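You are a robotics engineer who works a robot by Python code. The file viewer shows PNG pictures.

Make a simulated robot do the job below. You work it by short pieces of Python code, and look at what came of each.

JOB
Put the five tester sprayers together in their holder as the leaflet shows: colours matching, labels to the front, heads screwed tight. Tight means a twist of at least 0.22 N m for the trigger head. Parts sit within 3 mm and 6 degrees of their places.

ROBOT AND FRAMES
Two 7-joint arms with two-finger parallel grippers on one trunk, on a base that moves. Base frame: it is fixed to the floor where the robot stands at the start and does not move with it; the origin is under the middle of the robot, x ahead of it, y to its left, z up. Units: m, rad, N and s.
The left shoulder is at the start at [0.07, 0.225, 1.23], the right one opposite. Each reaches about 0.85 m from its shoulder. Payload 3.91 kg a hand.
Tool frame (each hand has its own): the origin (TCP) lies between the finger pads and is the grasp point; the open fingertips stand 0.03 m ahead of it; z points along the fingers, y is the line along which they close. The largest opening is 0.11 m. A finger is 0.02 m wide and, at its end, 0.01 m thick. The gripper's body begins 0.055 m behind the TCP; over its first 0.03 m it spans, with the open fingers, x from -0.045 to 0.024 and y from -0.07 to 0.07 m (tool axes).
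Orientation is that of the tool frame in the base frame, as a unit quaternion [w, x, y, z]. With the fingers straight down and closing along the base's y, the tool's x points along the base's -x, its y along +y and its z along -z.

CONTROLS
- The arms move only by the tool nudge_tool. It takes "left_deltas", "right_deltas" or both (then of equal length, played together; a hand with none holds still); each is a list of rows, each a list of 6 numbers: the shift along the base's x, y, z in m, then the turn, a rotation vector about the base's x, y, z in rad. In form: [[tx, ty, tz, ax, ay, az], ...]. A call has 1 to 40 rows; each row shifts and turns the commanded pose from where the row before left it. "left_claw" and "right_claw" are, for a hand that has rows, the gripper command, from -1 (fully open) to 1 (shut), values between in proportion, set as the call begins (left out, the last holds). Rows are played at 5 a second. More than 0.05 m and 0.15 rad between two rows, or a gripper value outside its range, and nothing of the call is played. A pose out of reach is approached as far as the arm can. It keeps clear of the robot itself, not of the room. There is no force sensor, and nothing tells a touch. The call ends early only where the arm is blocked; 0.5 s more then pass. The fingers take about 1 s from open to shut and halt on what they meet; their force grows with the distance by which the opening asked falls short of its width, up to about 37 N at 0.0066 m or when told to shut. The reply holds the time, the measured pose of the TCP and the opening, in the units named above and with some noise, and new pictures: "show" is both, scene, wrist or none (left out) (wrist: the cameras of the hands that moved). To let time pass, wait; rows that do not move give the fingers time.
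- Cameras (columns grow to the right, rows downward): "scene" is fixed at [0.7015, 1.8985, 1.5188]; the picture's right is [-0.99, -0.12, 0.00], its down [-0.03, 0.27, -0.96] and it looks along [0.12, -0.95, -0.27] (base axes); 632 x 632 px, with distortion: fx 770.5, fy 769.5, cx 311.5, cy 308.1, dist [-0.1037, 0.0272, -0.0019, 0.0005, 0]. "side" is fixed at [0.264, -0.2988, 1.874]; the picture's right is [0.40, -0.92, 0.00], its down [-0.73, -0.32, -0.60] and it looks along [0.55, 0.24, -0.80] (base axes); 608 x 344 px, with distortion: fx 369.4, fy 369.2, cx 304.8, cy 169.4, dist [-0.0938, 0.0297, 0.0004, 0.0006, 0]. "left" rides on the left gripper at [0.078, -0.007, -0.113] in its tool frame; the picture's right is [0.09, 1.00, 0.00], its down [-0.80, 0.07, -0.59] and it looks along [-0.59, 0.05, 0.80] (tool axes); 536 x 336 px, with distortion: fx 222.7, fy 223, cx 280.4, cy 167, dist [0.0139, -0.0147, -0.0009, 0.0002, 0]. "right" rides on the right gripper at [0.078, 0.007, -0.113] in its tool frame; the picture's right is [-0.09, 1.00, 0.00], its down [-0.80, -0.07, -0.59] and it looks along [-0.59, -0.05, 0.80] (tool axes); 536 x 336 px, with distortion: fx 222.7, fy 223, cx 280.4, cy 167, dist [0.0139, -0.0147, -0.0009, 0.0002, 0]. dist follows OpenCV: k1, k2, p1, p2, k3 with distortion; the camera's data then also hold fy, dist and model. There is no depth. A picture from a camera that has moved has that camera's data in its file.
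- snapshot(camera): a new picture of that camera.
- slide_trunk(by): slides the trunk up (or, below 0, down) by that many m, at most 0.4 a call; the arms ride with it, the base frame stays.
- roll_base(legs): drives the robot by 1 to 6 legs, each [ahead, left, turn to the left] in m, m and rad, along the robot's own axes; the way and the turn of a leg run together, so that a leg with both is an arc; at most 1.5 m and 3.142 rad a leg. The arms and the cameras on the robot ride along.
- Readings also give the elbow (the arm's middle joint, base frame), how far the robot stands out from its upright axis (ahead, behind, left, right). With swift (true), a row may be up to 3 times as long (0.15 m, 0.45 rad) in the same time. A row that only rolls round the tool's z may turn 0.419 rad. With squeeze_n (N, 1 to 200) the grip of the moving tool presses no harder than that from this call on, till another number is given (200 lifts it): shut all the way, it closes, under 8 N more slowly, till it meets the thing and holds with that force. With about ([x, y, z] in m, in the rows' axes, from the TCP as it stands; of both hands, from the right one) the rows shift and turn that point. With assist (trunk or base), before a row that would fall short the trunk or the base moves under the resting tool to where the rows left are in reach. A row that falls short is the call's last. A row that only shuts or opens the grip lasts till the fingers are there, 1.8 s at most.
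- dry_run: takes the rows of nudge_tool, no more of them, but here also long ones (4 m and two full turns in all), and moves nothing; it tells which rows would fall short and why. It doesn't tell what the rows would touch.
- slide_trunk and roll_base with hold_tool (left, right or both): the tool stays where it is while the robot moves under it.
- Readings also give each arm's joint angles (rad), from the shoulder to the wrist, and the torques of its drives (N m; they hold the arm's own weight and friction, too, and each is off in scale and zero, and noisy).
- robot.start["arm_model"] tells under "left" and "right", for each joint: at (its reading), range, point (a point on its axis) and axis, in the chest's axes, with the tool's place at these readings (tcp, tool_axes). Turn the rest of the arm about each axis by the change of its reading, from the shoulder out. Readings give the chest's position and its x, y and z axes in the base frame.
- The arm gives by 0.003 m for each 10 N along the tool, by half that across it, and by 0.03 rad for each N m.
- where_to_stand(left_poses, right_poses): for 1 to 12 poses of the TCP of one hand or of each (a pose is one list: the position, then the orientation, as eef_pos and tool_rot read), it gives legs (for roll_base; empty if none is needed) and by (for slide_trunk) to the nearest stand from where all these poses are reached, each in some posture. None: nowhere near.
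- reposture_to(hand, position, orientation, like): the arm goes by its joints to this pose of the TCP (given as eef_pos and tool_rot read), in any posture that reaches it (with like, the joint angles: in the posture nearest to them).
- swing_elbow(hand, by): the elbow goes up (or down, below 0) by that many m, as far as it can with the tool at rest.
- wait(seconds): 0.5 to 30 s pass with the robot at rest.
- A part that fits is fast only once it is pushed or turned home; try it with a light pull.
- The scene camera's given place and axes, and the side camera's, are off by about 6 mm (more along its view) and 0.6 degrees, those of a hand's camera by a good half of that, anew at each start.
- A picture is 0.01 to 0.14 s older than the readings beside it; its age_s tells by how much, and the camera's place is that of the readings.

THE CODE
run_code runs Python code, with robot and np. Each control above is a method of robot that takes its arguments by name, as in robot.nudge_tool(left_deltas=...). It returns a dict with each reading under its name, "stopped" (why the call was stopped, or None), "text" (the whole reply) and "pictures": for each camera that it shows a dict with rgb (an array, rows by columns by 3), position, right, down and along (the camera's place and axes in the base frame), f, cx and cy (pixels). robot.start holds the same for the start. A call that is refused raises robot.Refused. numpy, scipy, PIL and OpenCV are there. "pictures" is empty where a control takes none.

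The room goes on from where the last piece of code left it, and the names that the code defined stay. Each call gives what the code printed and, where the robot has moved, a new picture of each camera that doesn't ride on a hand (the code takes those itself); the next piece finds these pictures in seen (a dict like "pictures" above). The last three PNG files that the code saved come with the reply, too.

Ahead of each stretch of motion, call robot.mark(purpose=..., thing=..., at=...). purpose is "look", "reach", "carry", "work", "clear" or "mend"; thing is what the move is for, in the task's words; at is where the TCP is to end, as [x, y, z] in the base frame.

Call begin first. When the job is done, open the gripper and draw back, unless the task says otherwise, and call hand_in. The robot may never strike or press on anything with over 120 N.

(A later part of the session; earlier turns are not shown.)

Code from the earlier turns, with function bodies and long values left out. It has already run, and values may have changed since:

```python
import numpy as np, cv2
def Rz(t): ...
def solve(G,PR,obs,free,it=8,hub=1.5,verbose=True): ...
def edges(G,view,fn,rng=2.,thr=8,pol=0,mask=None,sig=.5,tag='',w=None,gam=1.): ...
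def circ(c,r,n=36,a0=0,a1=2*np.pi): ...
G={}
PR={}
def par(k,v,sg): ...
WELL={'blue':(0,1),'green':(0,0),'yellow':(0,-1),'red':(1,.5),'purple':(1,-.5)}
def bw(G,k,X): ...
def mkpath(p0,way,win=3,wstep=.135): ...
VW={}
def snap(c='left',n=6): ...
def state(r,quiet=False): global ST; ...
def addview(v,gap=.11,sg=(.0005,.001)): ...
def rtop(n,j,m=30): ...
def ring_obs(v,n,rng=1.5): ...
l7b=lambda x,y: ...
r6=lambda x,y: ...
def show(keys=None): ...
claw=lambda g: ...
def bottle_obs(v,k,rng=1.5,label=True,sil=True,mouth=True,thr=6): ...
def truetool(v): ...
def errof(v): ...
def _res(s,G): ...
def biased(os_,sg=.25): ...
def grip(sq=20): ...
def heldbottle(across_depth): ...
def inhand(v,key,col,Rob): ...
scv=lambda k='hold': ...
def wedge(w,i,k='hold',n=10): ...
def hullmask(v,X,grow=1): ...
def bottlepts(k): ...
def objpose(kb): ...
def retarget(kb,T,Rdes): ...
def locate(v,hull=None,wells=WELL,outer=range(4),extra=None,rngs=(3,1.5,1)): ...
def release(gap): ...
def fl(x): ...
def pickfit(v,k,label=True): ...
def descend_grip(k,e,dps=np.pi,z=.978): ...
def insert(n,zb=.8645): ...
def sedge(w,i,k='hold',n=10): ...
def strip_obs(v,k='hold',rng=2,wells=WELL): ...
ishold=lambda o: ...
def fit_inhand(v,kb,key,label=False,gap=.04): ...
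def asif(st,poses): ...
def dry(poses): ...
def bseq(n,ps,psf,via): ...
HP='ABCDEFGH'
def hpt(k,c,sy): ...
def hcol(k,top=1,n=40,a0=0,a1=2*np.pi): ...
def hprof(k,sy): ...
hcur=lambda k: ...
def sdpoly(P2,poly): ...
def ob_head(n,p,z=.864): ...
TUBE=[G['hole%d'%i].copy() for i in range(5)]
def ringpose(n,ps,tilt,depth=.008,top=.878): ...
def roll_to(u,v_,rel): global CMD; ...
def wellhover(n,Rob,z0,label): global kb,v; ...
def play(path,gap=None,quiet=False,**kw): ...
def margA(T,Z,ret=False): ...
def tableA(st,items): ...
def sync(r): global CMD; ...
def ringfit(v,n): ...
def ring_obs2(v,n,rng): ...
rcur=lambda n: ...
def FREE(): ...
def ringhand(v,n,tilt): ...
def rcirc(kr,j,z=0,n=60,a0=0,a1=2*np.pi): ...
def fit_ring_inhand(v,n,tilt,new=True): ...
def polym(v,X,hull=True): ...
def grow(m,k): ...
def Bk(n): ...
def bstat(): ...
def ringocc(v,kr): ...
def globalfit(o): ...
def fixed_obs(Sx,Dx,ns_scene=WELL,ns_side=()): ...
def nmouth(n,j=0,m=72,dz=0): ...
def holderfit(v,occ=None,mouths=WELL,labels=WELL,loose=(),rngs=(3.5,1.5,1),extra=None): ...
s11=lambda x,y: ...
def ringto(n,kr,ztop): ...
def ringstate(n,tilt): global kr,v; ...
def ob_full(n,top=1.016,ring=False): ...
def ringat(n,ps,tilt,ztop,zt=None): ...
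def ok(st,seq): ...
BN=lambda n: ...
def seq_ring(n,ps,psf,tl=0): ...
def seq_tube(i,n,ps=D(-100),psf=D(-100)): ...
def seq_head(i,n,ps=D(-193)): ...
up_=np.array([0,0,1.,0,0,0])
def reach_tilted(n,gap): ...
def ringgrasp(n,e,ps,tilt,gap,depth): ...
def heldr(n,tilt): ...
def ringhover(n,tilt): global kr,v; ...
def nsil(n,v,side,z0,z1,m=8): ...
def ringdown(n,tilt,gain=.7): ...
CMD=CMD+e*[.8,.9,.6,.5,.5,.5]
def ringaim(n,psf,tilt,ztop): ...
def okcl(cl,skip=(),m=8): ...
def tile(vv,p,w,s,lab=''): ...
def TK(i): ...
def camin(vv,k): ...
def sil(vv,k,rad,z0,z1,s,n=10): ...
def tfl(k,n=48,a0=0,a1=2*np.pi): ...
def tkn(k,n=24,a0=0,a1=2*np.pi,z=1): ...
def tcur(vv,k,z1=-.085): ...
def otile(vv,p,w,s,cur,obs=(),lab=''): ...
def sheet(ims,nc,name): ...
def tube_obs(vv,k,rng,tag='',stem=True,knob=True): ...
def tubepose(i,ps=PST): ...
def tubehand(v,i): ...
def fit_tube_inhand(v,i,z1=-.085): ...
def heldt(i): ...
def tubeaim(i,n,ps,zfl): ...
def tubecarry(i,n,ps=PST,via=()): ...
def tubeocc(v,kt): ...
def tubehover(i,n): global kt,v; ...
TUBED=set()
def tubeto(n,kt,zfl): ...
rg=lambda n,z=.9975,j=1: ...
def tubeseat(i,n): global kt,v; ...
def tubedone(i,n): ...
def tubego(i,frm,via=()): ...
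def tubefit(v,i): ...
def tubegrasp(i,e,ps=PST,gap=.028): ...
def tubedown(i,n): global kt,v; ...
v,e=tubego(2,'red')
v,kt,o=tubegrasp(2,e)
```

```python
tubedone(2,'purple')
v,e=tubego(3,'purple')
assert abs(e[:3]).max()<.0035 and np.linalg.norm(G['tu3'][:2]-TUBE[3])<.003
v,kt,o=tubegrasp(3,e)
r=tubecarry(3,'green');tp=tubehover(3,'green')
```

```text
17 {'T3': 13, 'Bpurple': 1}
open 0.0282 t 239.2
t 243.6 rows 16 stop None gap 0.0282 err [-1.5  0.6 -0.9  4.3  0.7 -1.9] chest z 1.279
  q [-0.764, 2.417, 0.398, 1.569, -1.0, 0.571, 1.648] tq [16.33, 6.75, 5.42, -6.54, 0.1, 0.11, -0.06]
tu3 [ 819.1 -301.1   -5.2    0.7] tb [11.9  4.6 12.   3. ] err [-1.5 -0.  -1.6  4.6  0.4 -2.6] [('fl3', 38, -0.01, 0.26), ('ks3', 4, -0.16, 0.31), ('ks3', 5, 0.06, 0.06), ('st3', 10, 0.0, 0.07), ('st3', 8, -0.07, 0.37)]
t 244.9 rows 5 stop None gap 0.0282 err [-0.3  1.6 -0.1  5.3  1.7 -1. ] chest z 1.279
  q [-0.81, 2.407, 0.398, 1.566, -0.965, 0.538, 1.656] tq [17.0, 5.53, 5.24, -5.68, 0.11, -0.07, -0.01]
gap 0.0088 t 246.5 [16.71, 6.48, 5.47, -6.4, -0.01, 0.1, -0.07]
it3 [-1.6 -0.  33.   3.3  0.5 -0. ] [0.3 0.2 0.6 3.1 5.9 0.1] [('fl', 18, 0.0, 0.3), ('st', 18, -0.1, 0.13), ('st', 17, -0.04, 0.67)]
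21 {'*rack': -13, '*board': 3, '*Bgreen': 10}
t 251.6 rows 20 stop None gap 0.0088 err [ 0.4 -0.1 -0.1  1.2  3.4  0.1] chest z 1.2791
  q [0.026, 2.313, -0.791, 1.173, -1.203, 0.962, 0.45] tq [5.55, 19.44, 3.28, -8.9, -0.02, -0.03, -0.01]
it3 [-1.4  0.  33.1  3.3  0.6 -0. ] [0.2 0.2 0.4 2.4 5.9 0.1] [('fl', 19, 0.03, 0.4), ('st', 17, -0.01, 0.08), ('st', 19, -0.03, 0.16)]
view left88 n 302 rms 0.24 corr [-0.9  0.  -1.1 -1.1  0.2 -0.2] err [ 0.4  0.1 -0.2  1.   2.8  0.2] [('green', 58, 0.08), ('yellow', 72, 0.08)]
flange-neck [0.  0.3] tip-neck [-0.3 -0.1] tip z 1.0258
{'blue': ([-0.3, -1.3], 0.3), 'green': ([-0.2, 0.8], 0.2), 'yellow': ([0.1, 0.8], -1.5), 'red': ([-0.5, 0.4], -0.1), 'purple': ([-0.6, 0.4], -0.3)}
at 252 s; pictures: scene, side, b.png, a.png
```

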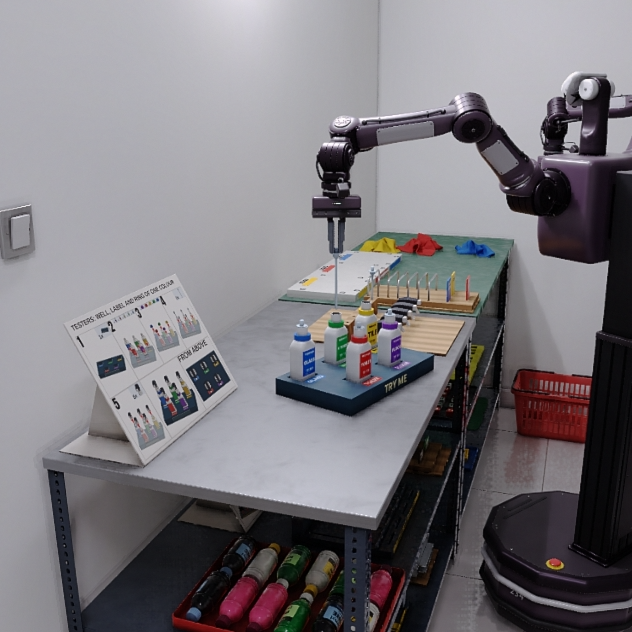

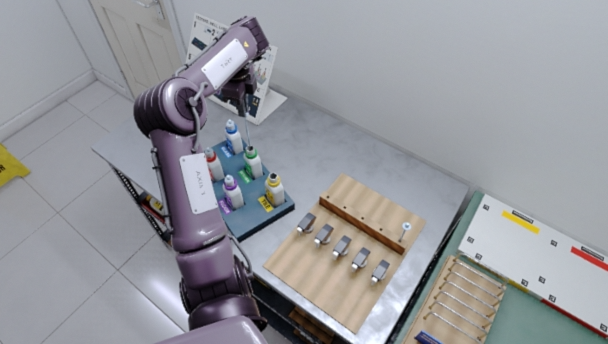

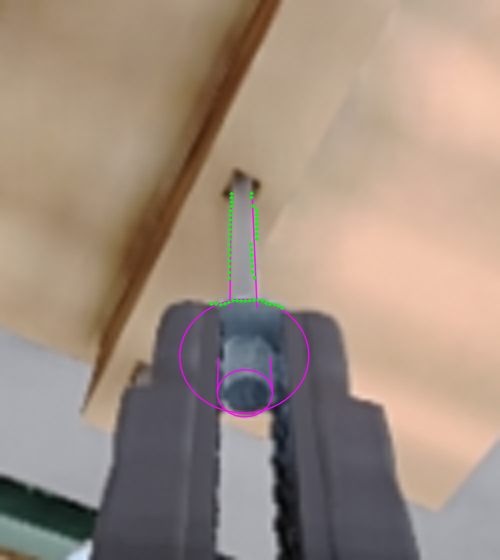

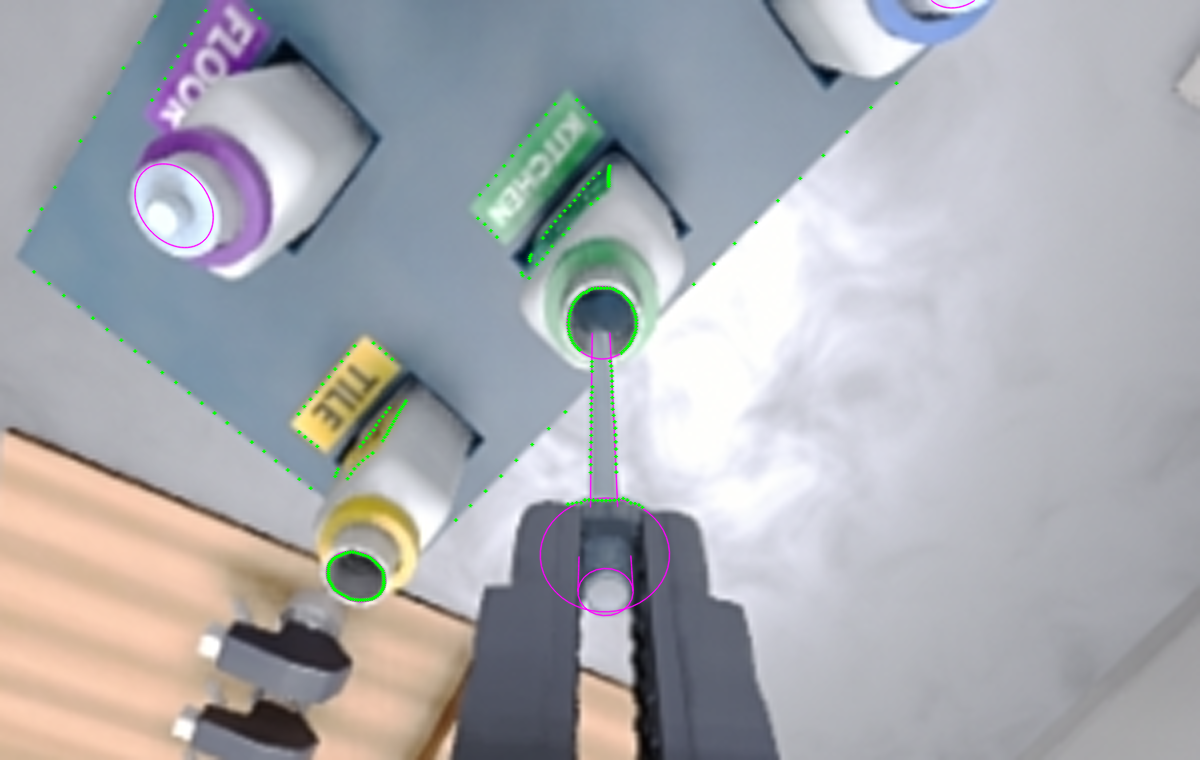

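```python
G['it3'][0]-=.0004
tp=tubedown(3,'green')
```

```text
t 253.8 rows 9 stop None gap 0.0088 err [-0.2 -0.2 -0.2  1.6  2.4 -0.6] chest z 1.2791
  q [0.206, 2.066, -0.902, 1.279, -1.052, 0.649, 0.59] tq [4.19, 19.53, 4.9, -7.21, -0.05, 0.09, -0.08]
view left89 n 191 rms 0.33 corr [ 0.2  1.  -0.2 -1.6 -0.7 -2. ] err [ 0.1 -0.9  0.4  1.   0.2  0.5] []
above seat [-0.1 -1.4  8. ]
t 255.1 rows 5 stop None gap 0.0088 err [-0.8  0.5  2.2  0.8  1.3  0.5] chest z 1.2792
  q [0.213, 2.056, -0.918, 1.278, -1.04, 0.641, 0.59] tq [4.53, 18.38, 3.77, -6.68, 0.02, 0.0, -0.06]
view left90 n 186 rms 0.31 corr [ 0.3  1.4  0.1 -1.4 -1.4 -0.2] err [ 0.   0.   2.8  1.  -0.4  0.9] []
flange-neck top [-0.1  0.3  2.2]
at 255 s; pictures: scene, side, b.png
```

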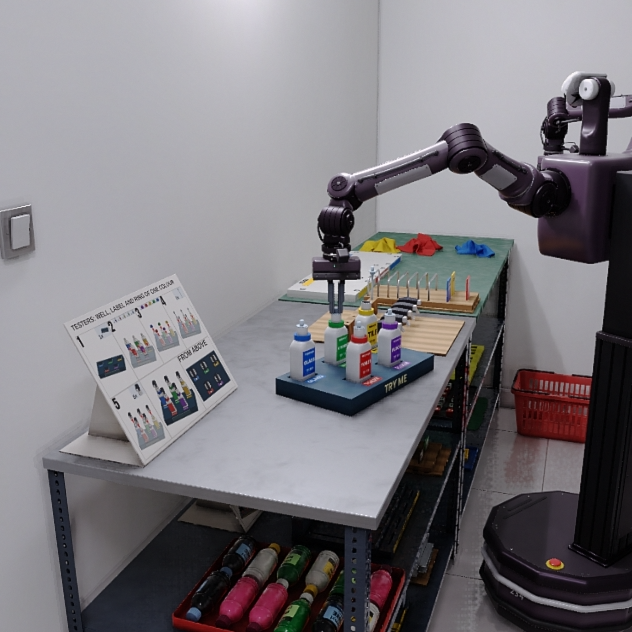

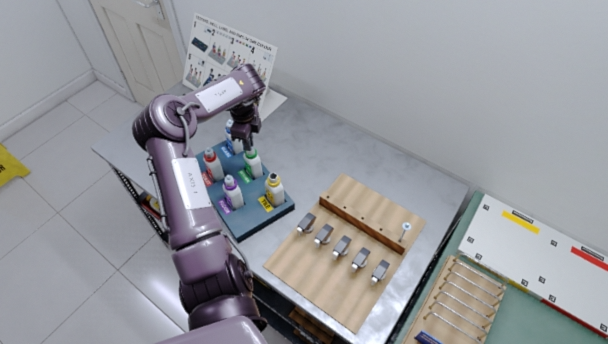

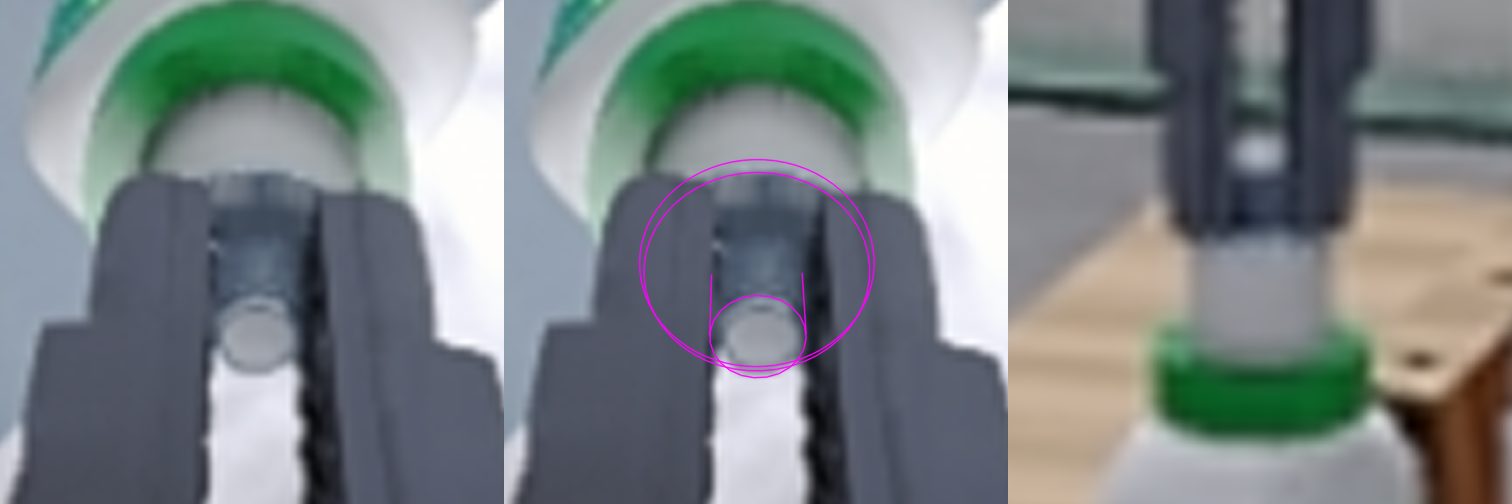

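```python
tubedone(3,'green')
v,e=tubego(4,'green')
assert abs(e[:3]).max()<.0035 and np.linalg.norm(G['tu4'][:2]-TUBE[4])<.003
v,kt,o=tubegrasp(4,e)
r=tubecarry(4,'yellow');tp=tubehover(4,'yellow')
```

```text
18 {'T4': 13, 'Bgreen': 1}
open 0.0278 t 255.8
t 260.1 rows 17 stop None gap 0.0278 err [-0.1 -0.6 -0.1  2.   0.6  1. ] chest z 1.2795
  q [-0.899, 2.529, 0.552, 1.463, -1.033, 0.588, 1.716] tq [18.21, 3.35, 5.43, -6.11, 0.13, -0.05, -0.06]
tu4 [ 805.9 -363.    -2.4    2.5] tb [12.   4.7 12.   2.8] err [-0.6 -0.4  0.5  2.7  1.   1.6] [('fl4', 38, 0.0, 0.3), ('ks4', 2, -0.61, 0.25), ('ks4', 6, 0.15, 0.23), ('st4', 9, 0.01, 0.13), ('st4', 7, 0.1, 0.66)]
t 261.6 rows 5 stop None gap 0.0278 err [-1.1  0.9 -0.5  2.5  0.5  0.5] chest z 1.2795
  q [-0.944, 2.522, 0.552, 1.459, -0.998, 0.557, 1.728] tq [18.89, 3.05, 5.3, -5.61, -0.09, -0.1, -0.05]
gap 0.0088 t 263.1 [17.66, 4.16, 5.31, -6.11, 0.06, 0.0, 0.01]
it4 [ 0.8 -0.  33.3 -1.8  2.  -0. ] [0.3 0.2 0.6 3.  5.9 0.1] [('fl', 19, 0.1, 0.53), ('st', 18, -0.24, 0.08), ('st', 18, -0.31, 0.44)]
20 {'*rack': -12, '*board': 2, '*Byellow': 10}
t 268.0 rows 19 stop None gap 0.0088 err [-1.2 -0.7  0.2  1.8 -2.6 -3.1] chest z 1.2793
  q [0.304, 2.428, -0.646, 1.702, -1.246, 0.77, 0.829] tq [4.99, 14.87, 5.22, -7.24, -0.05, -0.05, -0.04]
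it4 [ 0.7  0.1 33.3  2.1  2.5 -0. ] [0.2 0.2 0.4 2.4 5.9 0.1] [('fl', 20, -0.01, 0.13), ('st', 15, -0.1, 0.22), ('st', 19, -0.1, 0.23)]
view left94 n 165 rms 0.25 corr [ 0.4 -0.6 -0.1 -0.2 -0.5 -0.8] err [-0.7 -0.4  0.1  0.8 -3.8 -1.2] [('yellow', 58, 0.11)]
flange-neck [0.  0.2] tip-neck [-0.6  0.9] tip z 1.0262
{'blue': ([-0.3, -1.3], 0.3), 'green': ([-0.7, 1.4], -0.0), 'yellow': ([-0.0, 0.3], -1.1), 'red': ([-0.5, 0.4], -0.1), 'purple': ([-0.6, 0.4], -0.3)}
at 268 s; pictures: scene, side, b.png, a.png
```

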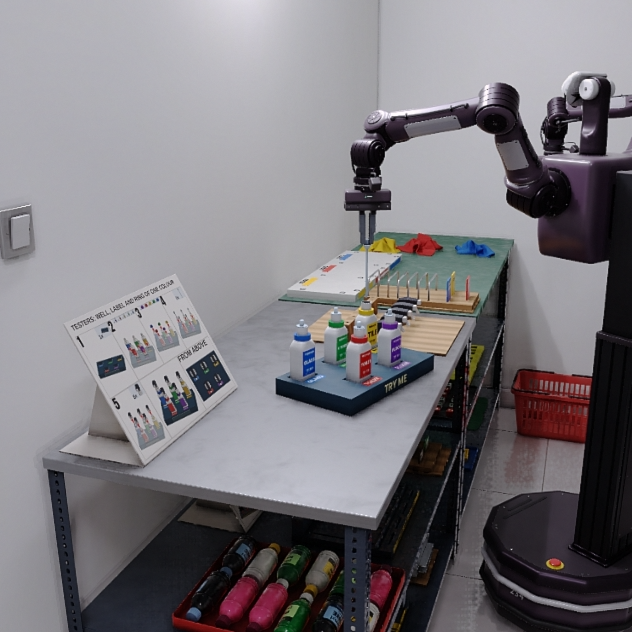

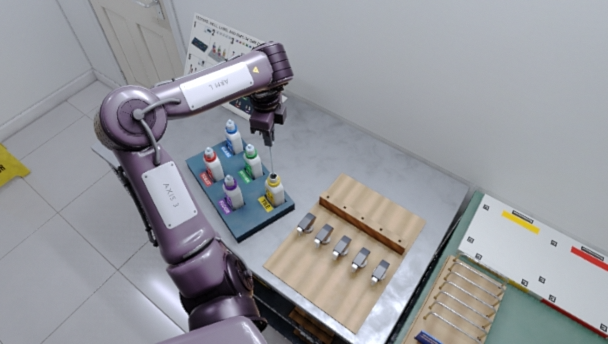

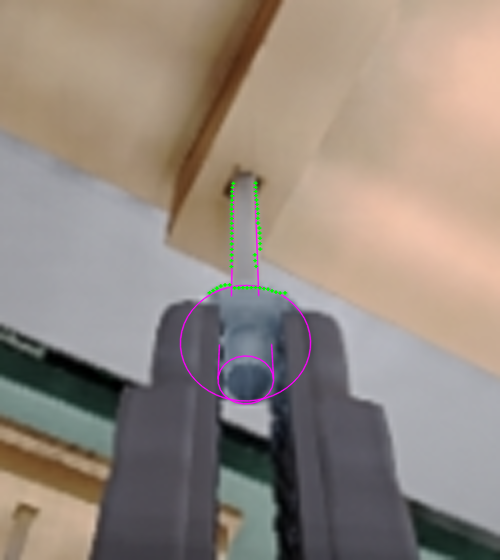

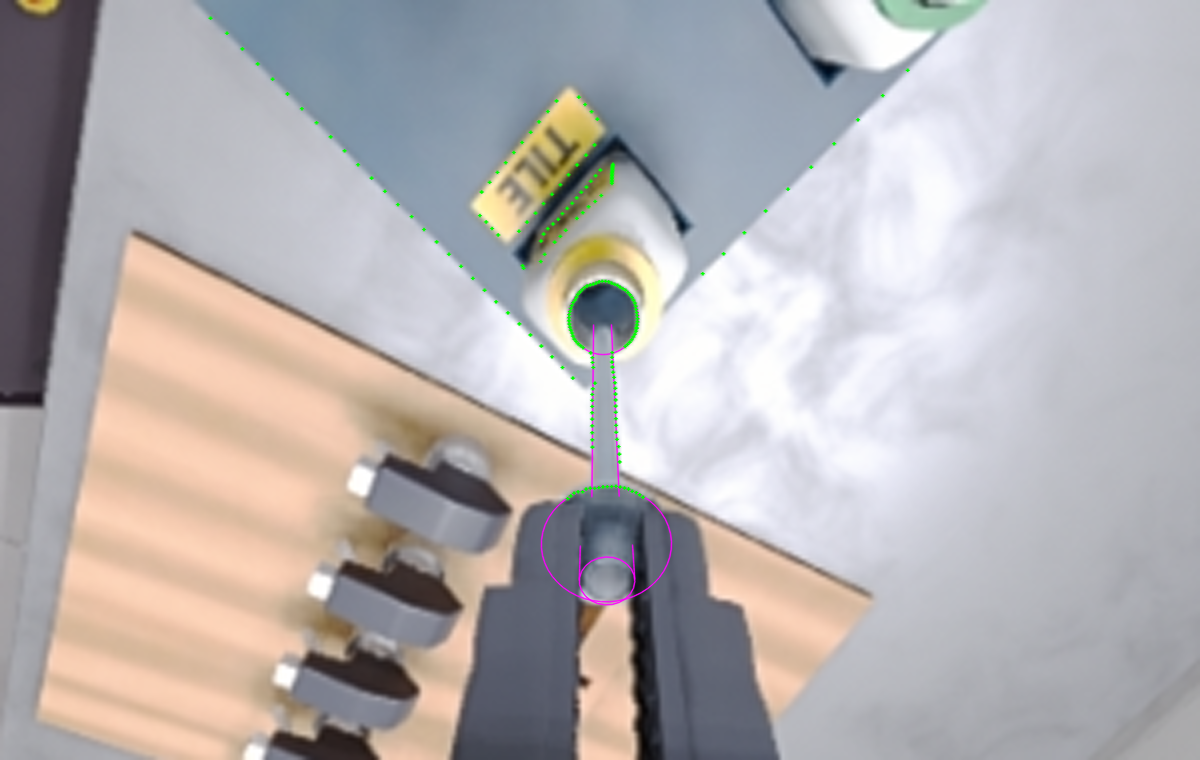

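```python
G['it4'][0]-=.0005
tp=tubedown(4,'yellow')
tubedone(4,'yellow')
ht=[]
for nm,vv in VW.items():
    if vv.cam not in('left',) or 'v_'+nm not in G:continue
    fr=getattr(vv,'free',None)
    if fr is None:continue
    for i in range(5):
        X=np.array([[*G['hd%d'%i][:2],z] for z in(.868,.895,.93)]);d=np.linalg.norm(X[1]-vv.t)
        p=vv.proj(G,X);zc=(vv.R@(X[1]-vv.t))[2]
        if zc>.05 and all(12<q[0]<524 and 12<q[1]<324 and fr[int(q[1]),int(q[0])] for q in p) and d<.36:ht.append((d,nm,i,p[1]))
ht.sort(key=lambda x:x[0]);print([(round(float(d),2),nm,i) for d,nm,i,p in ht])
print({k:(G[k]*1000).round(1) for k in G if k.startswith('hp') or k in('hwid','collar','bz')},HP)
sheet([otile(VW[nm],p,100,3,hcur('hd%d'%i),(),'%s h%d %.2f'%(nm,i,d)) for d,nm,i,p in ht[:20]],5,'a.png')
```

```text
t 270.1 rows 9 stop None gap 0.0088 err [ 0.9  0.6 -0.2  1.3 -1.4 -3.8] chest z 1.2793
  q [0.374, 2.18, -0.86, 1.785, -1.051, 0.464, 0.953] tq [4.73, 15.74, 5.95, -5.31, 0.03, -0.09, -0.03]
view left95 n 103 rms 0.35 corr [-0.1  0.4  0.1 -0.5  0.1  0.3] err [ 1.1  0.6 -0.1  0.3 -1.5 -3.8] []
above seat [1.7 0.5 7.3]
t 271.4 rows 4 stop None gap 0.0088 err [-0.6  1.   0.9  1.9 -3.9 -0.5] chest z 1.2794
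  q [0.38, 2.175, -0.876, 1.796, -1.038, 0.447, 0.96] tq [4.13, 13.7, 5.43, -3.41, -0.03, 0.19, -0.04]
view left96 n 99 rms 0.28 corr [ 0.2  0.8 -0.1  0.1 -0.  -0.4] err [-0.1  0.4  1.4  1.1 -3.4  0.3] []
flange-neck top [-0.5 -0.3  1.3]
[(0.1, 'left48', 1), (0.1, 'left43', 2), (0.11, 'left43', 3), (0.12, 'left48', 2), (0.12, 'left48', 0), (0.13, 'left43', 1), (0.15, 'left47', 0), (0.16, 'left41', 1), (0.22, 'left54', 2), (0.25, 'left53', 2), (0.25, 'left57', 3), (0.26, 'left19', 0), (0.27, 'left63', 0), (0.27, 'left64', 0), (0.27, 'left93', 4), (0.27, 'left87', 3), (0.27, 'left65', 0), (0.27, 'left81', 2), (0.27, 'left75', 1), (0.29, 'left16', 1), (0.29, 'left63', 1), (0.29, 'left64', 1), (0.29, 'left86', 3), (0.29, 'left18', 0), (0.29, 'left80', 2), (0.29, 'left73', 1), (0.29, 'left92', 4), (0.3, 'left65', 1), (0.3, 'left62', 0), (0.3, 'left81', 3), (0.3, 'left87', 4), (0.3, 'left75', 2), (0.3, 'left19', 1), (0.3, 'left49', 0), (0.3, 'left56', 0), (0.31, 'left16', 2), (0.31, 'left30', 4), (0.31, 'left86', 4), (0.31, 'left49', 1), (0.31, 'left80', 3), (0.31, 'left73', 2), (0.32, 'left62', 1), (0.32, 'left9', 3), (0.32, 'left63', 2), (0.32, 'left64', 2), (0.33, 'left27', 3), (0.33, 'left65', 2), (0.33, 'left81', 4), (0.33, 'left18', 1), (0.33, 'left20', 2), (0.33, 'left26', 2), (0.33, 'left75', 3), (0.33, 'left55', 0), (0.33, 'left20', 1), (0.34, 'left96', 0), (0.34, 'left16', 3), (0.34, 'left49', 2), (0.34, 'left27', 4), (0.34, 'left95', 0), (0.35, 'left73', 3), (0.35, 'left80', 4), (0.35, 'left62', 2), (0.35, 'left20', 0), (0.35, 'left26', 3), (0.36, 'left52', 0), (0.36, 'left20', 4), (0.36, 'left8', 2)]
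{'bz': array([864.]), 'hpA': array([33.9, 61.5]), 'hpB': array([34. , 48.9]), 'hpC': array([12.7, 45.1]), 'hpD': array([10.3, 30.5]), 'hpE': array([-13.9,  30. ]), 'hpF': array([-29.6,  46. ]), 'hpG': array([-23. ,  58.7]), 'hpH': array([-0.1, 65.8]), 'hwid': array([11.5]), 'collar': array([16.5, 20. ])} ABCDEFGH
at 271 s; pictures: scene, side, b.png, a.png
```

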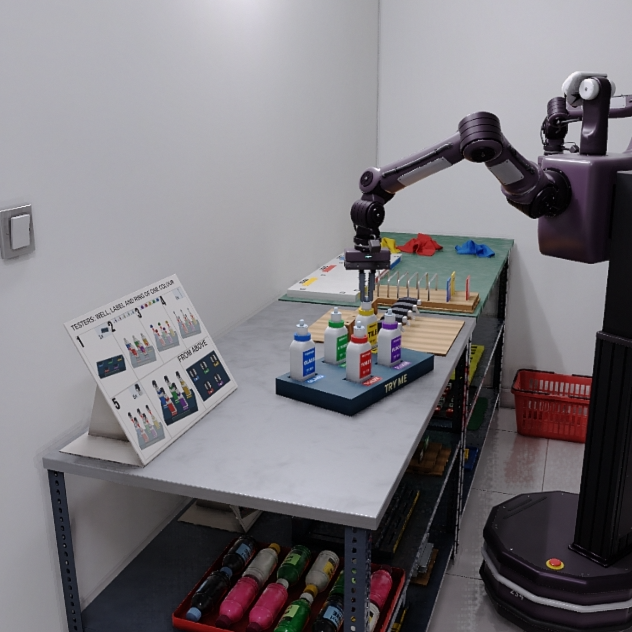

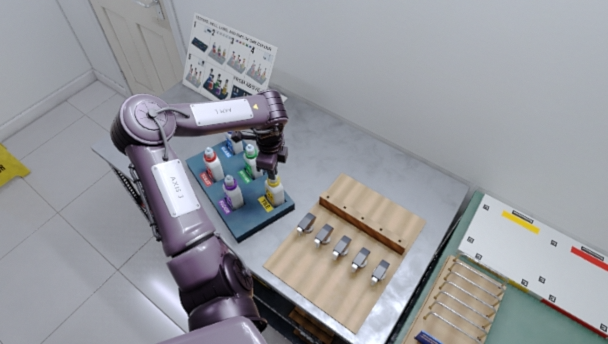

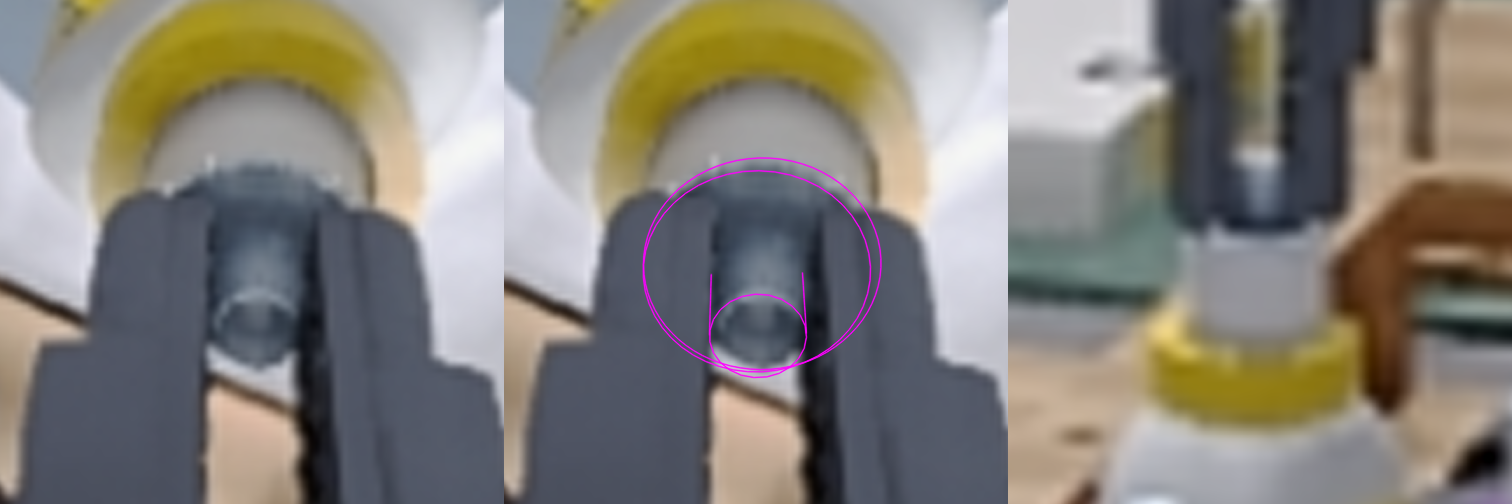

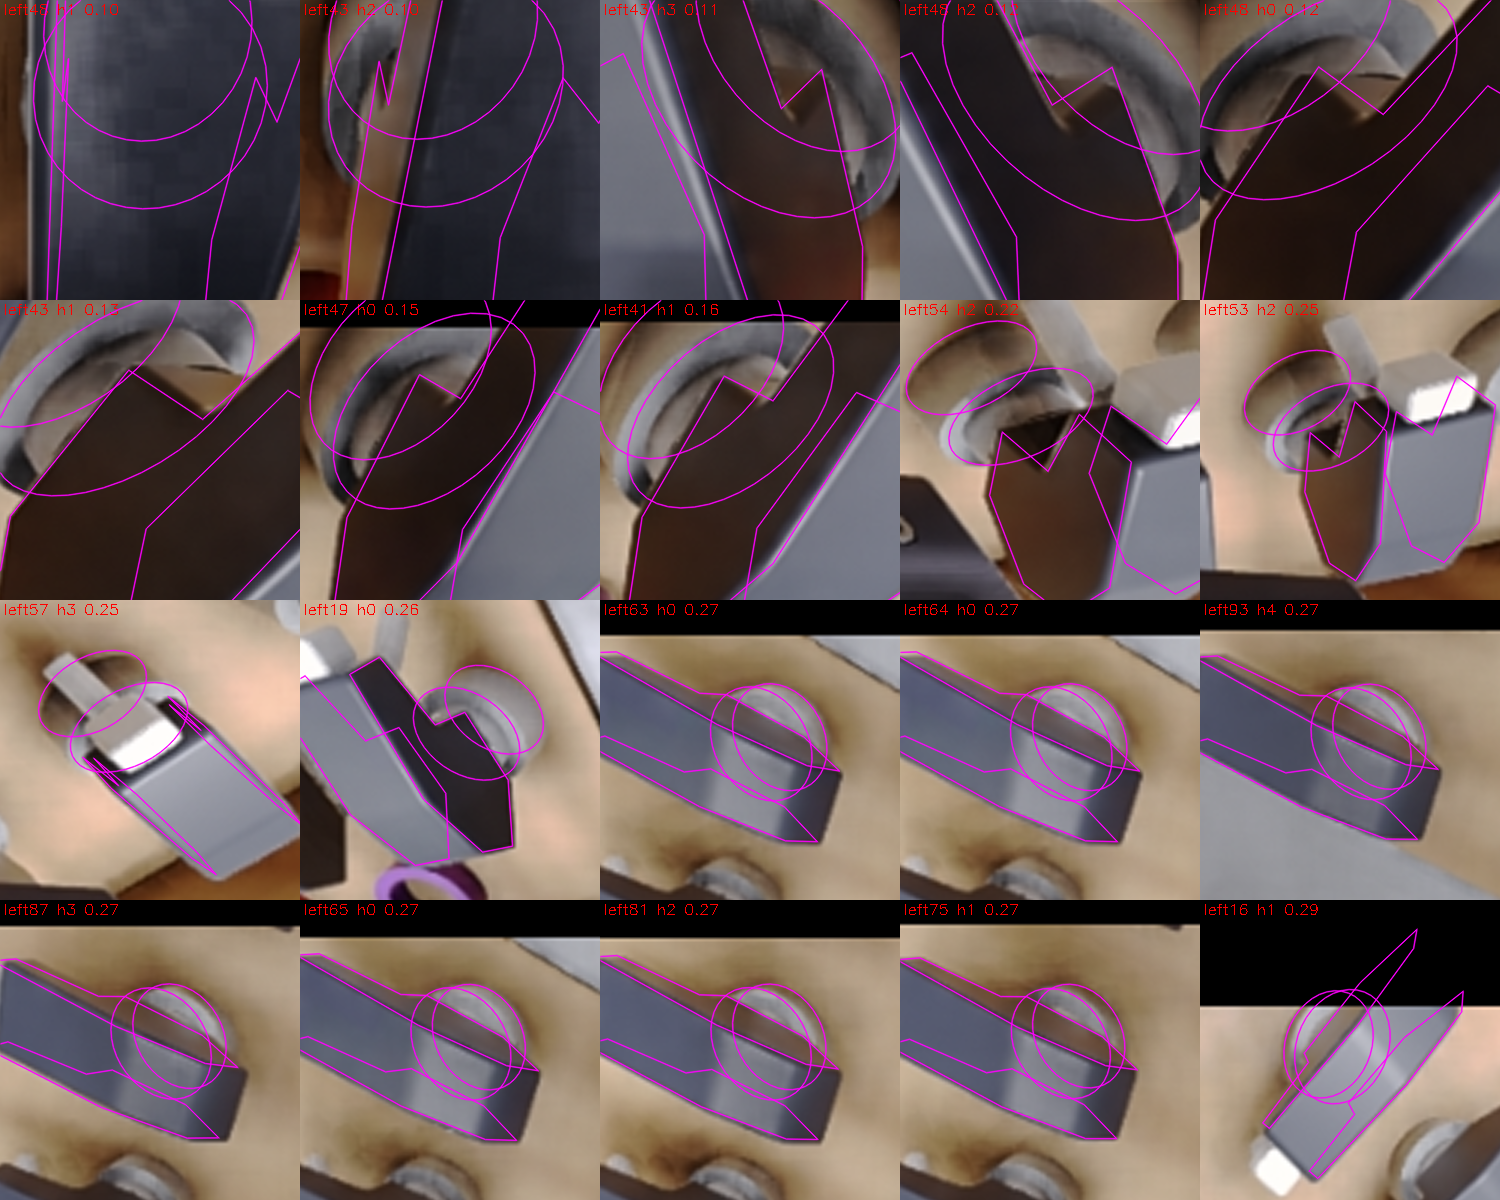

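```python
def hcrop(nm,i,w=130,s=4,cur=(),obs=(),z=.895):
    vv=VW[nm];p=vv.proj(G,np.array([[*G['hd%d'%i][:2],z]]))[0];return otile(vv,p,w,s,cur,obs,'%s h%d'%(nm,i))
sheet([hcrop('left54',2),hcrop('left19',0),hcrop('left49',0,87,6),hcrop('left56',0,87,6),hcrop('left43',1,260,2),hcrop('left41',1,173.4,3)][:2]+[cv2.resize(x,(520,520)) for x in [hcrop('left49',0,87,6),hcrop('left56',0,87,6),hcrop('left43',1,260,2),hcrop('left41',1,174,3)]],3,'a.png')
sheet([cv2.resize(x,(520,520)) for x in [hcrop('left20',2,74,7),hcrop('left20',4,74,7),hcrop('left62',1,74,7),hcrop('left96',0,74,7),hcrop('left16',2,87,6),hcrop('left52',0,74,7)]],3,'b.png')
```

```text
at 271 s; pictures: a.png, b.png
```

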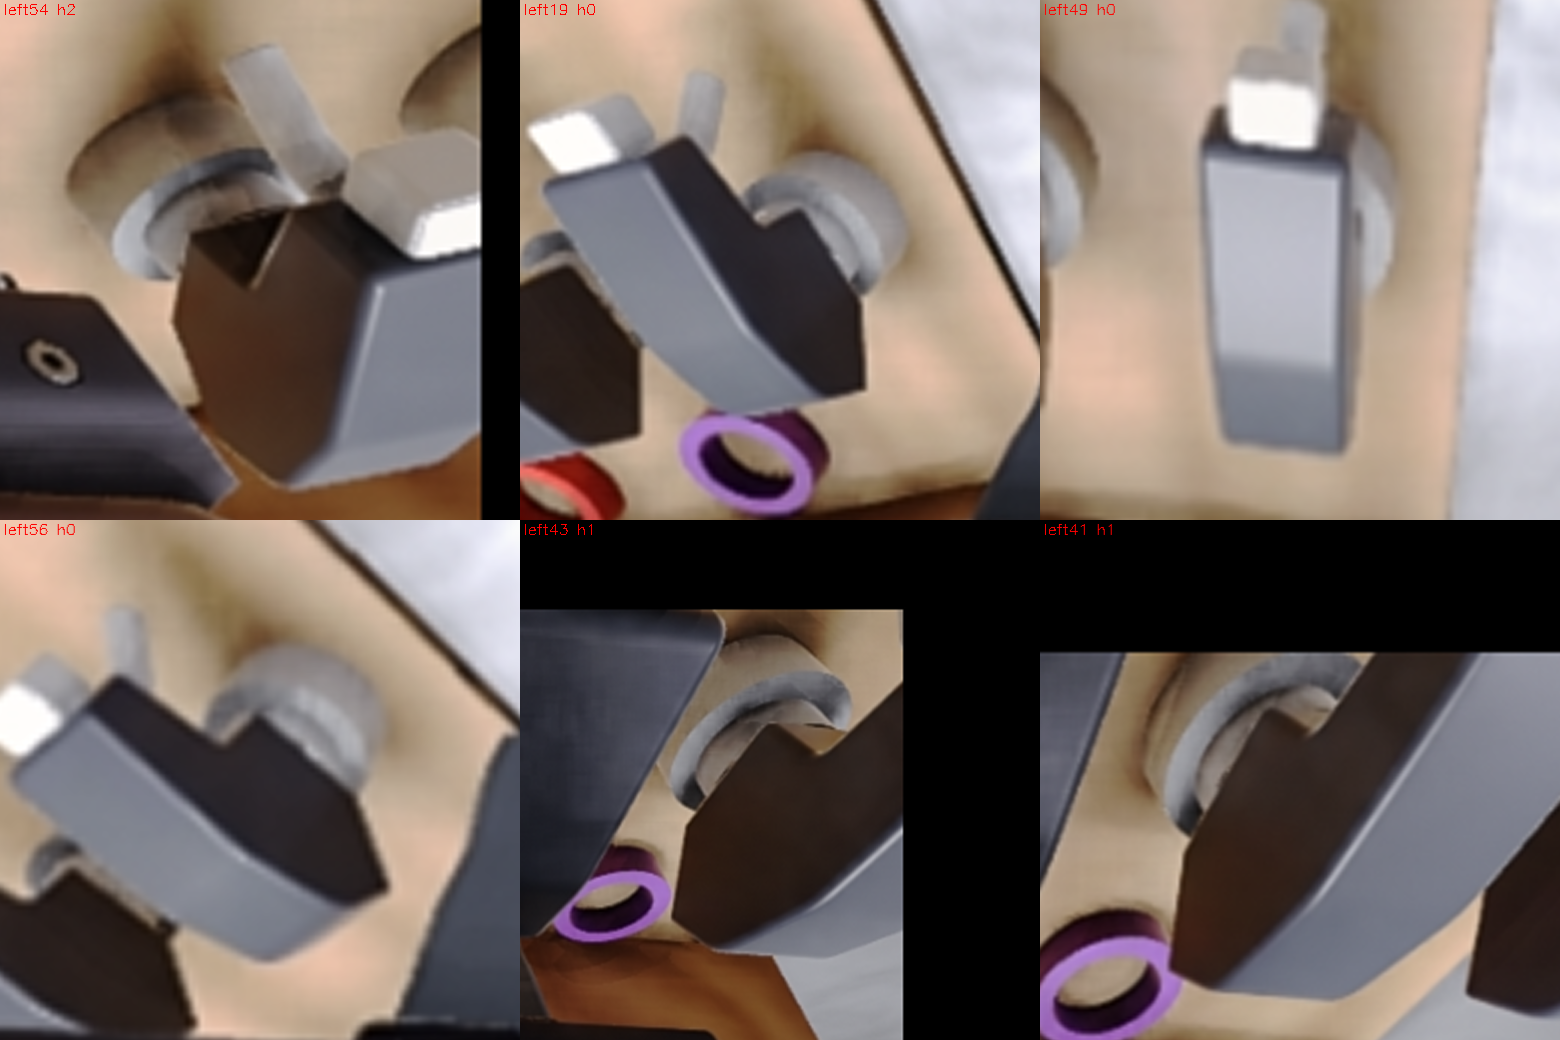

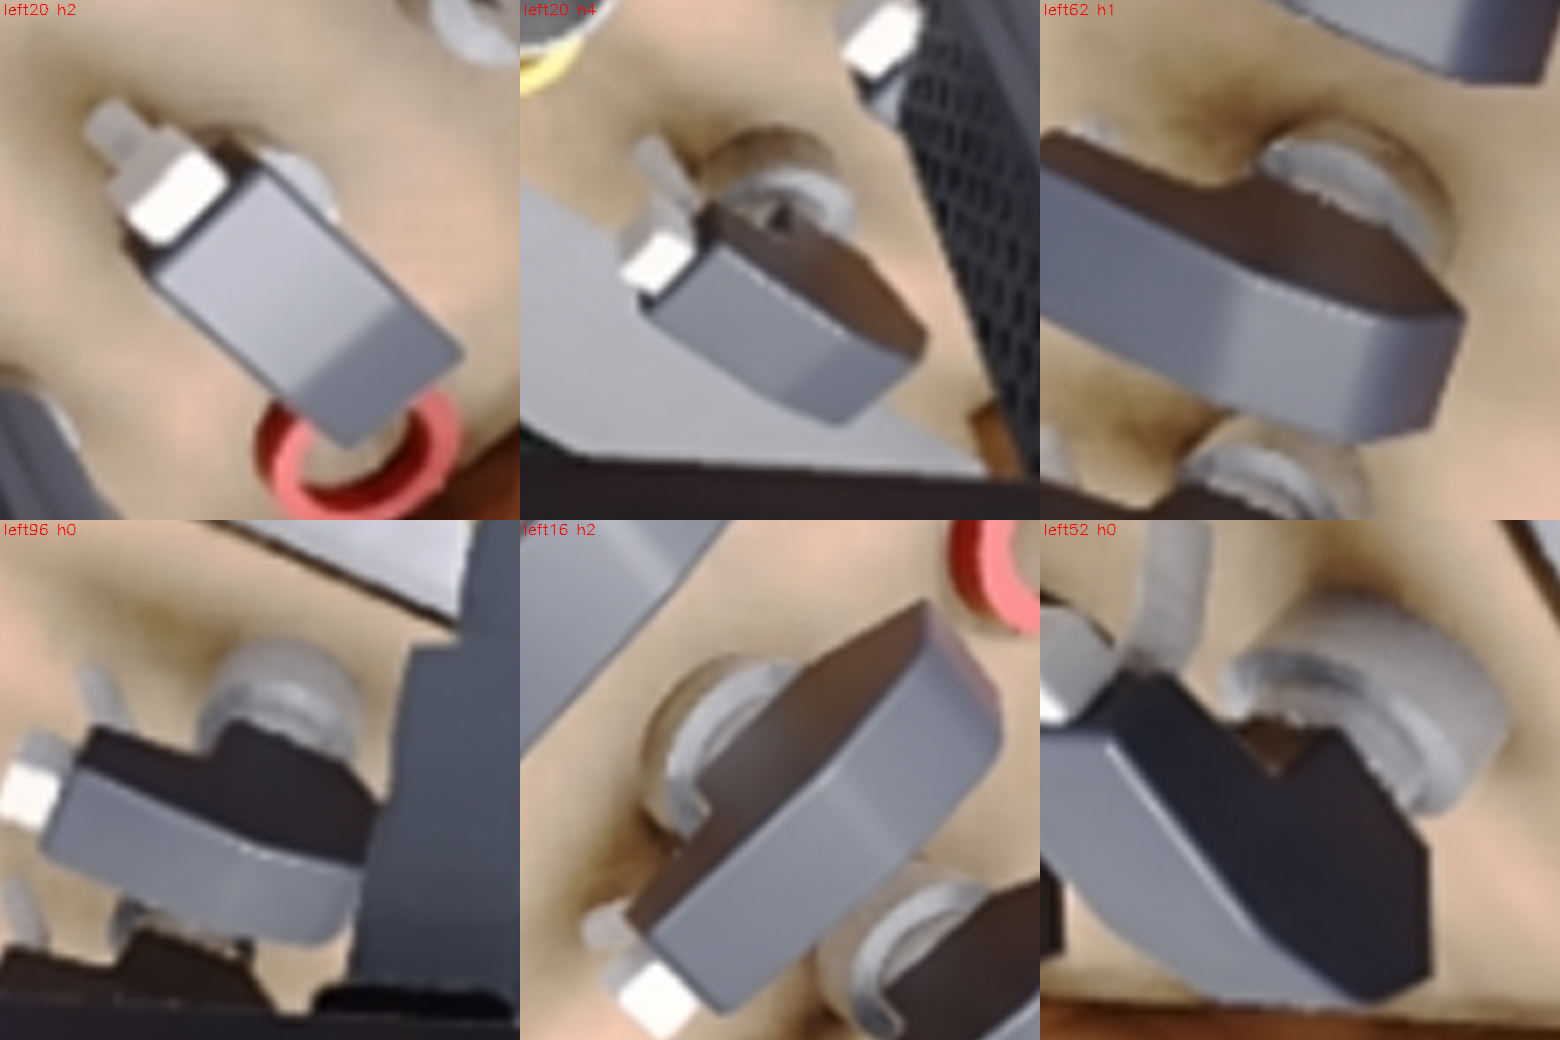

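```python
par('HZ',[.8653],[.0005])
for c in HP:par('q'+c,G['hp'+c]+[.002,-.0013],[.002,.002])
par('qw',[.0115],[.001]);par('qcol',[.0172,.018,.0125],[.001,.002,.001]);par('qnoz',[.045,.0075,.048,.061],[.003,.002,.003,.003])
for i in range(5):
    p=G['hd%d'%i];par('hh%d'%i,[*(p[:2]-.002*np.array([np.cos(p[2]),np.sin(p[2])])),p[2]],[.002,.002,.03])
def HK(i):
    def f(G,X):
        p=G['hh%d'%i];return np.array(X)@Rz(p[2]).T+[p[0],p[1],G['HZ'][0]]
    return f
def qpoly():return np.array([G['q'+c] for c in HP])
def hinside(L,m=0):
    """L: points in head axes"""
    P=qpoly();r=np.hypot(L[...,0],L[...,1]);z=L[...,2];x=L[...,0];y=np.abs(L[...,1]);c=G['qcol'];nz=G['qnoz']
    ins=(sdpoly(L[...,[0,2]],P)<m)&(y<G['qw'][0]+m)
    ins|=(r<c[0]+m)&(z>-m)&(z<c[1]+m);ins|=(r<c[2]+m)&(z>0)&(z<.031)
    return ins
def hextra(L,m=.002):
    z=L[...,2];x=L[...,0];y=np.abs(L[...,1]);nz=G['qnoz']
    return ((x>.03)&(x<nz[0]+m)&(y<nz[1]+m)&(z>nz[2]-m)&(z<nz[3]+m))|((x>.021)&(x<.040)&(y<.005+m)&(z>.010)&(z<.05))
def hvis(vv,k,X,others=()):
    cam=vv.pose(G)[1];d=cam-X;d/=np.linalg.norm(d,axis=1)[:,None]
    S=X[:,None]+d[:,None]*np.arange(.003,.11,.002)[None,:,None]
    R,t=objpose(k);L=(S-t)@R;hid=hinside(L,-.0004).any(1)
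    S2=X[:,None]+d[:,None]*np.arange(-.05,.11,.002)[None,:,None];hid|=hextra((S2-t)@R).any(1)
    for k2 in others:
        R,t=objpose(k2);L=(S2-t)@R;hid|=(hinside(L,.002)|hextra(L)).any(1)
    return ~hid
def hcurves(vv,k,others=(),collar=True):
    c=camin(vv,k);P=qpoly();w=G['qw'][0];n=len(P);out=[]
    ar=np.sum(P[:,0]*np.roll(P[:,1],-1)-np.roll(P[:,0],-1)*P[:,1]);ff=[]
    for j in range(n):
        d=P[(j+1)%n]-P[j];nr=np.array([d[1],-d[0]])*np.sign(ar)/np.linalg.norm(d);u=c[[0,2]]-P[j];ff.append(nr@u/np.linalg.norm(u))
    def add(fn,tag):
        X=fn(G);m=hvis(vv,k,X,others)
        idx=np.where(m)[0]
        for run in np.split(idx,np.where(np.diff(idx)>1)[0]+1):
            if len(run)>=3:out.append((lambda G,fn=fn,run=run:fn(G)[run],tag))
    for j in range(n):
        a,b=HP[j],HP[(j+1)%n];m=max(4,int(np.linalg.norm(P[(j+1)%n]-P[j])/.0015));s_=np.linspace(.13,.87,m)[:,None]
        for sy in(1,-1):
            sf=sy*c[1]-w
            if abs(ff[j])>.06 and abs(sf)>.003 and (sf>0)!=(ff[j]>0):
                add(lambda G,a=a,b=b,sy=sy,s_=s_:bw(G,k,np.insert(G['q'+a]*(1-s_)+G['q'+b]*s_,1,sy*G['qw'][0],axis=1)),'e'+a+b+'+-'[sy<0])
        if ff[j]*ff[j-1]<0 and min(abs(ff[j]),abs(ff[j-1]))>.06:
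            add(lambda G,a=a:bw(G,k,[[G['q'+a][0],y*G['qw'][0],G['q'+a][1]] for y in np.linspace(-.75,.75,11)]),'x'+a)
    if collar:
        a=np.arctan2(c[1],c[0]);d=np.hypot(c[0],c[1]);r=G['qcol'][0]
        if d>r*1.5:
            h=np.arccos(r/d)
            add(lambda G:bw(G,k,circ([0,0,0],G['qcol'][0],36,a-h+.1,a+h-.1)),'cb')
            for s in(1,-1):add(sil(vv,k,lambda G:G['qcol'][0],.002,G['qcol'][1]-.002,s,8),'cs')
        add(lambda G:bw(G,k,circ([0,0,G['qcol'][1]],G['qcol'][0],60,a+np.pi,a+3*np.pi)),'ct')
    return out
def head_obs(vv,k,rng,others=(),collar=True,skip=()):
    o=[]
    for fn,tag in hcurves(vv,k,others,collar):
        if tag not in skip:o+=edges(G,vv,fn,rng=rng,tag=tag,sig=.5 if tag[0]=='c' else .4,thr=6 if tag[0]=='c' else 12)
    return o
def qcur(k):
    return [(lambda G,sy=sy:bw(G,k,[[G['q'+c][0],sy*G['qw'][0],G['q'+c][1]] for c in HP+'A'])) for sy in(1,-1)]+[(lambda G,z=z:bw(G,k,circ([0,0,z*G['qcol'][1]],G['qcol'][0],48))) for z in(0,1)]
HU=[(nm,i) for d,nm,i,p in ht if d>.14 and nm not in('left64','left63','left95')]+[('left54',3),('left53',3),('left57',2),('left53',1)]
HU=[x for x in HU if x[0] not in('left41','left47')][:52]
import time;t0=time.time()
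vs=sorted(set(nm for nm,i in HU))
for nm in vs:PR['v_'+nm]=(G['v_'+nm].copy(),np.array([.0008]*3+[.0015]*3))
for rr in(3,1.5):
    oh={(nm,i):head_obs(VW[nm],HK(i),rr,[HK(j) for j in(i-1,i+1) if 0<=j<5]) for nm,i in HU}
    sd=solve(G,PR,sum(oh.values(),[]),['HZ','qw','qcol']+['q'+c for c in HP]+['hh%d'%i for i in range(5)]+['v_'+nm for nm in vs],it=3,verbose=False);print(time.time()-t0)
for k in ['HZ','qw','qcol']+['q'+c for c in HP]+['hh%d'%i for i in range(5)]:print(k,(G[k]*1000).round(1),(sd[k]*1000).round(2))
sheet([cv2.resize(hcrop(nm,i,90,4,[f for f,t in hcurves(VW[nm],HK(i))],oh[nm,i]),(360,360)) for nm,i in HU[:24:2]],4,'a.png')
```

```text
9.790596961975098
20.43431305885315
HZ [865.] [0.27]
qw [11.9] [0.02]
qcol [17.3 17.1 12.5] [0.03 0.08 1.  ]
qA [34.6 61.6] [0.41 0.14]
qB [34.4 46.1] [0.3  0.28]
qC [12.3 43.9] [0.2  0.19]
qD [11.1 28.4] [0.1  0.14]
qE [-12.6  28.9] [0.2  0.16]
qF [-29.2  44.4] [0.05 0.14]
qG [-20.9  59.9] [0.12 0.15]
qH [ 0.7 65. ] [0.37 0.12]
hh0 [ 759.5  -94.5 2924.6] [0.19 0.18 1.82]
hh1 [ 745.5 -156.  2918.9] [0.18 0.17 1.83]
hh2 [ 731.4 -217.3 2918.5] [0.18 0.19 1.58]
hh3 [ 717.3 -278.6 2917.8] [0.19 0.22 1.57]
hh4 [ 703.3 -339.8 2915.9] [0.2  0.26 2.1 ]
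at 271 s; pictures: a.png
```

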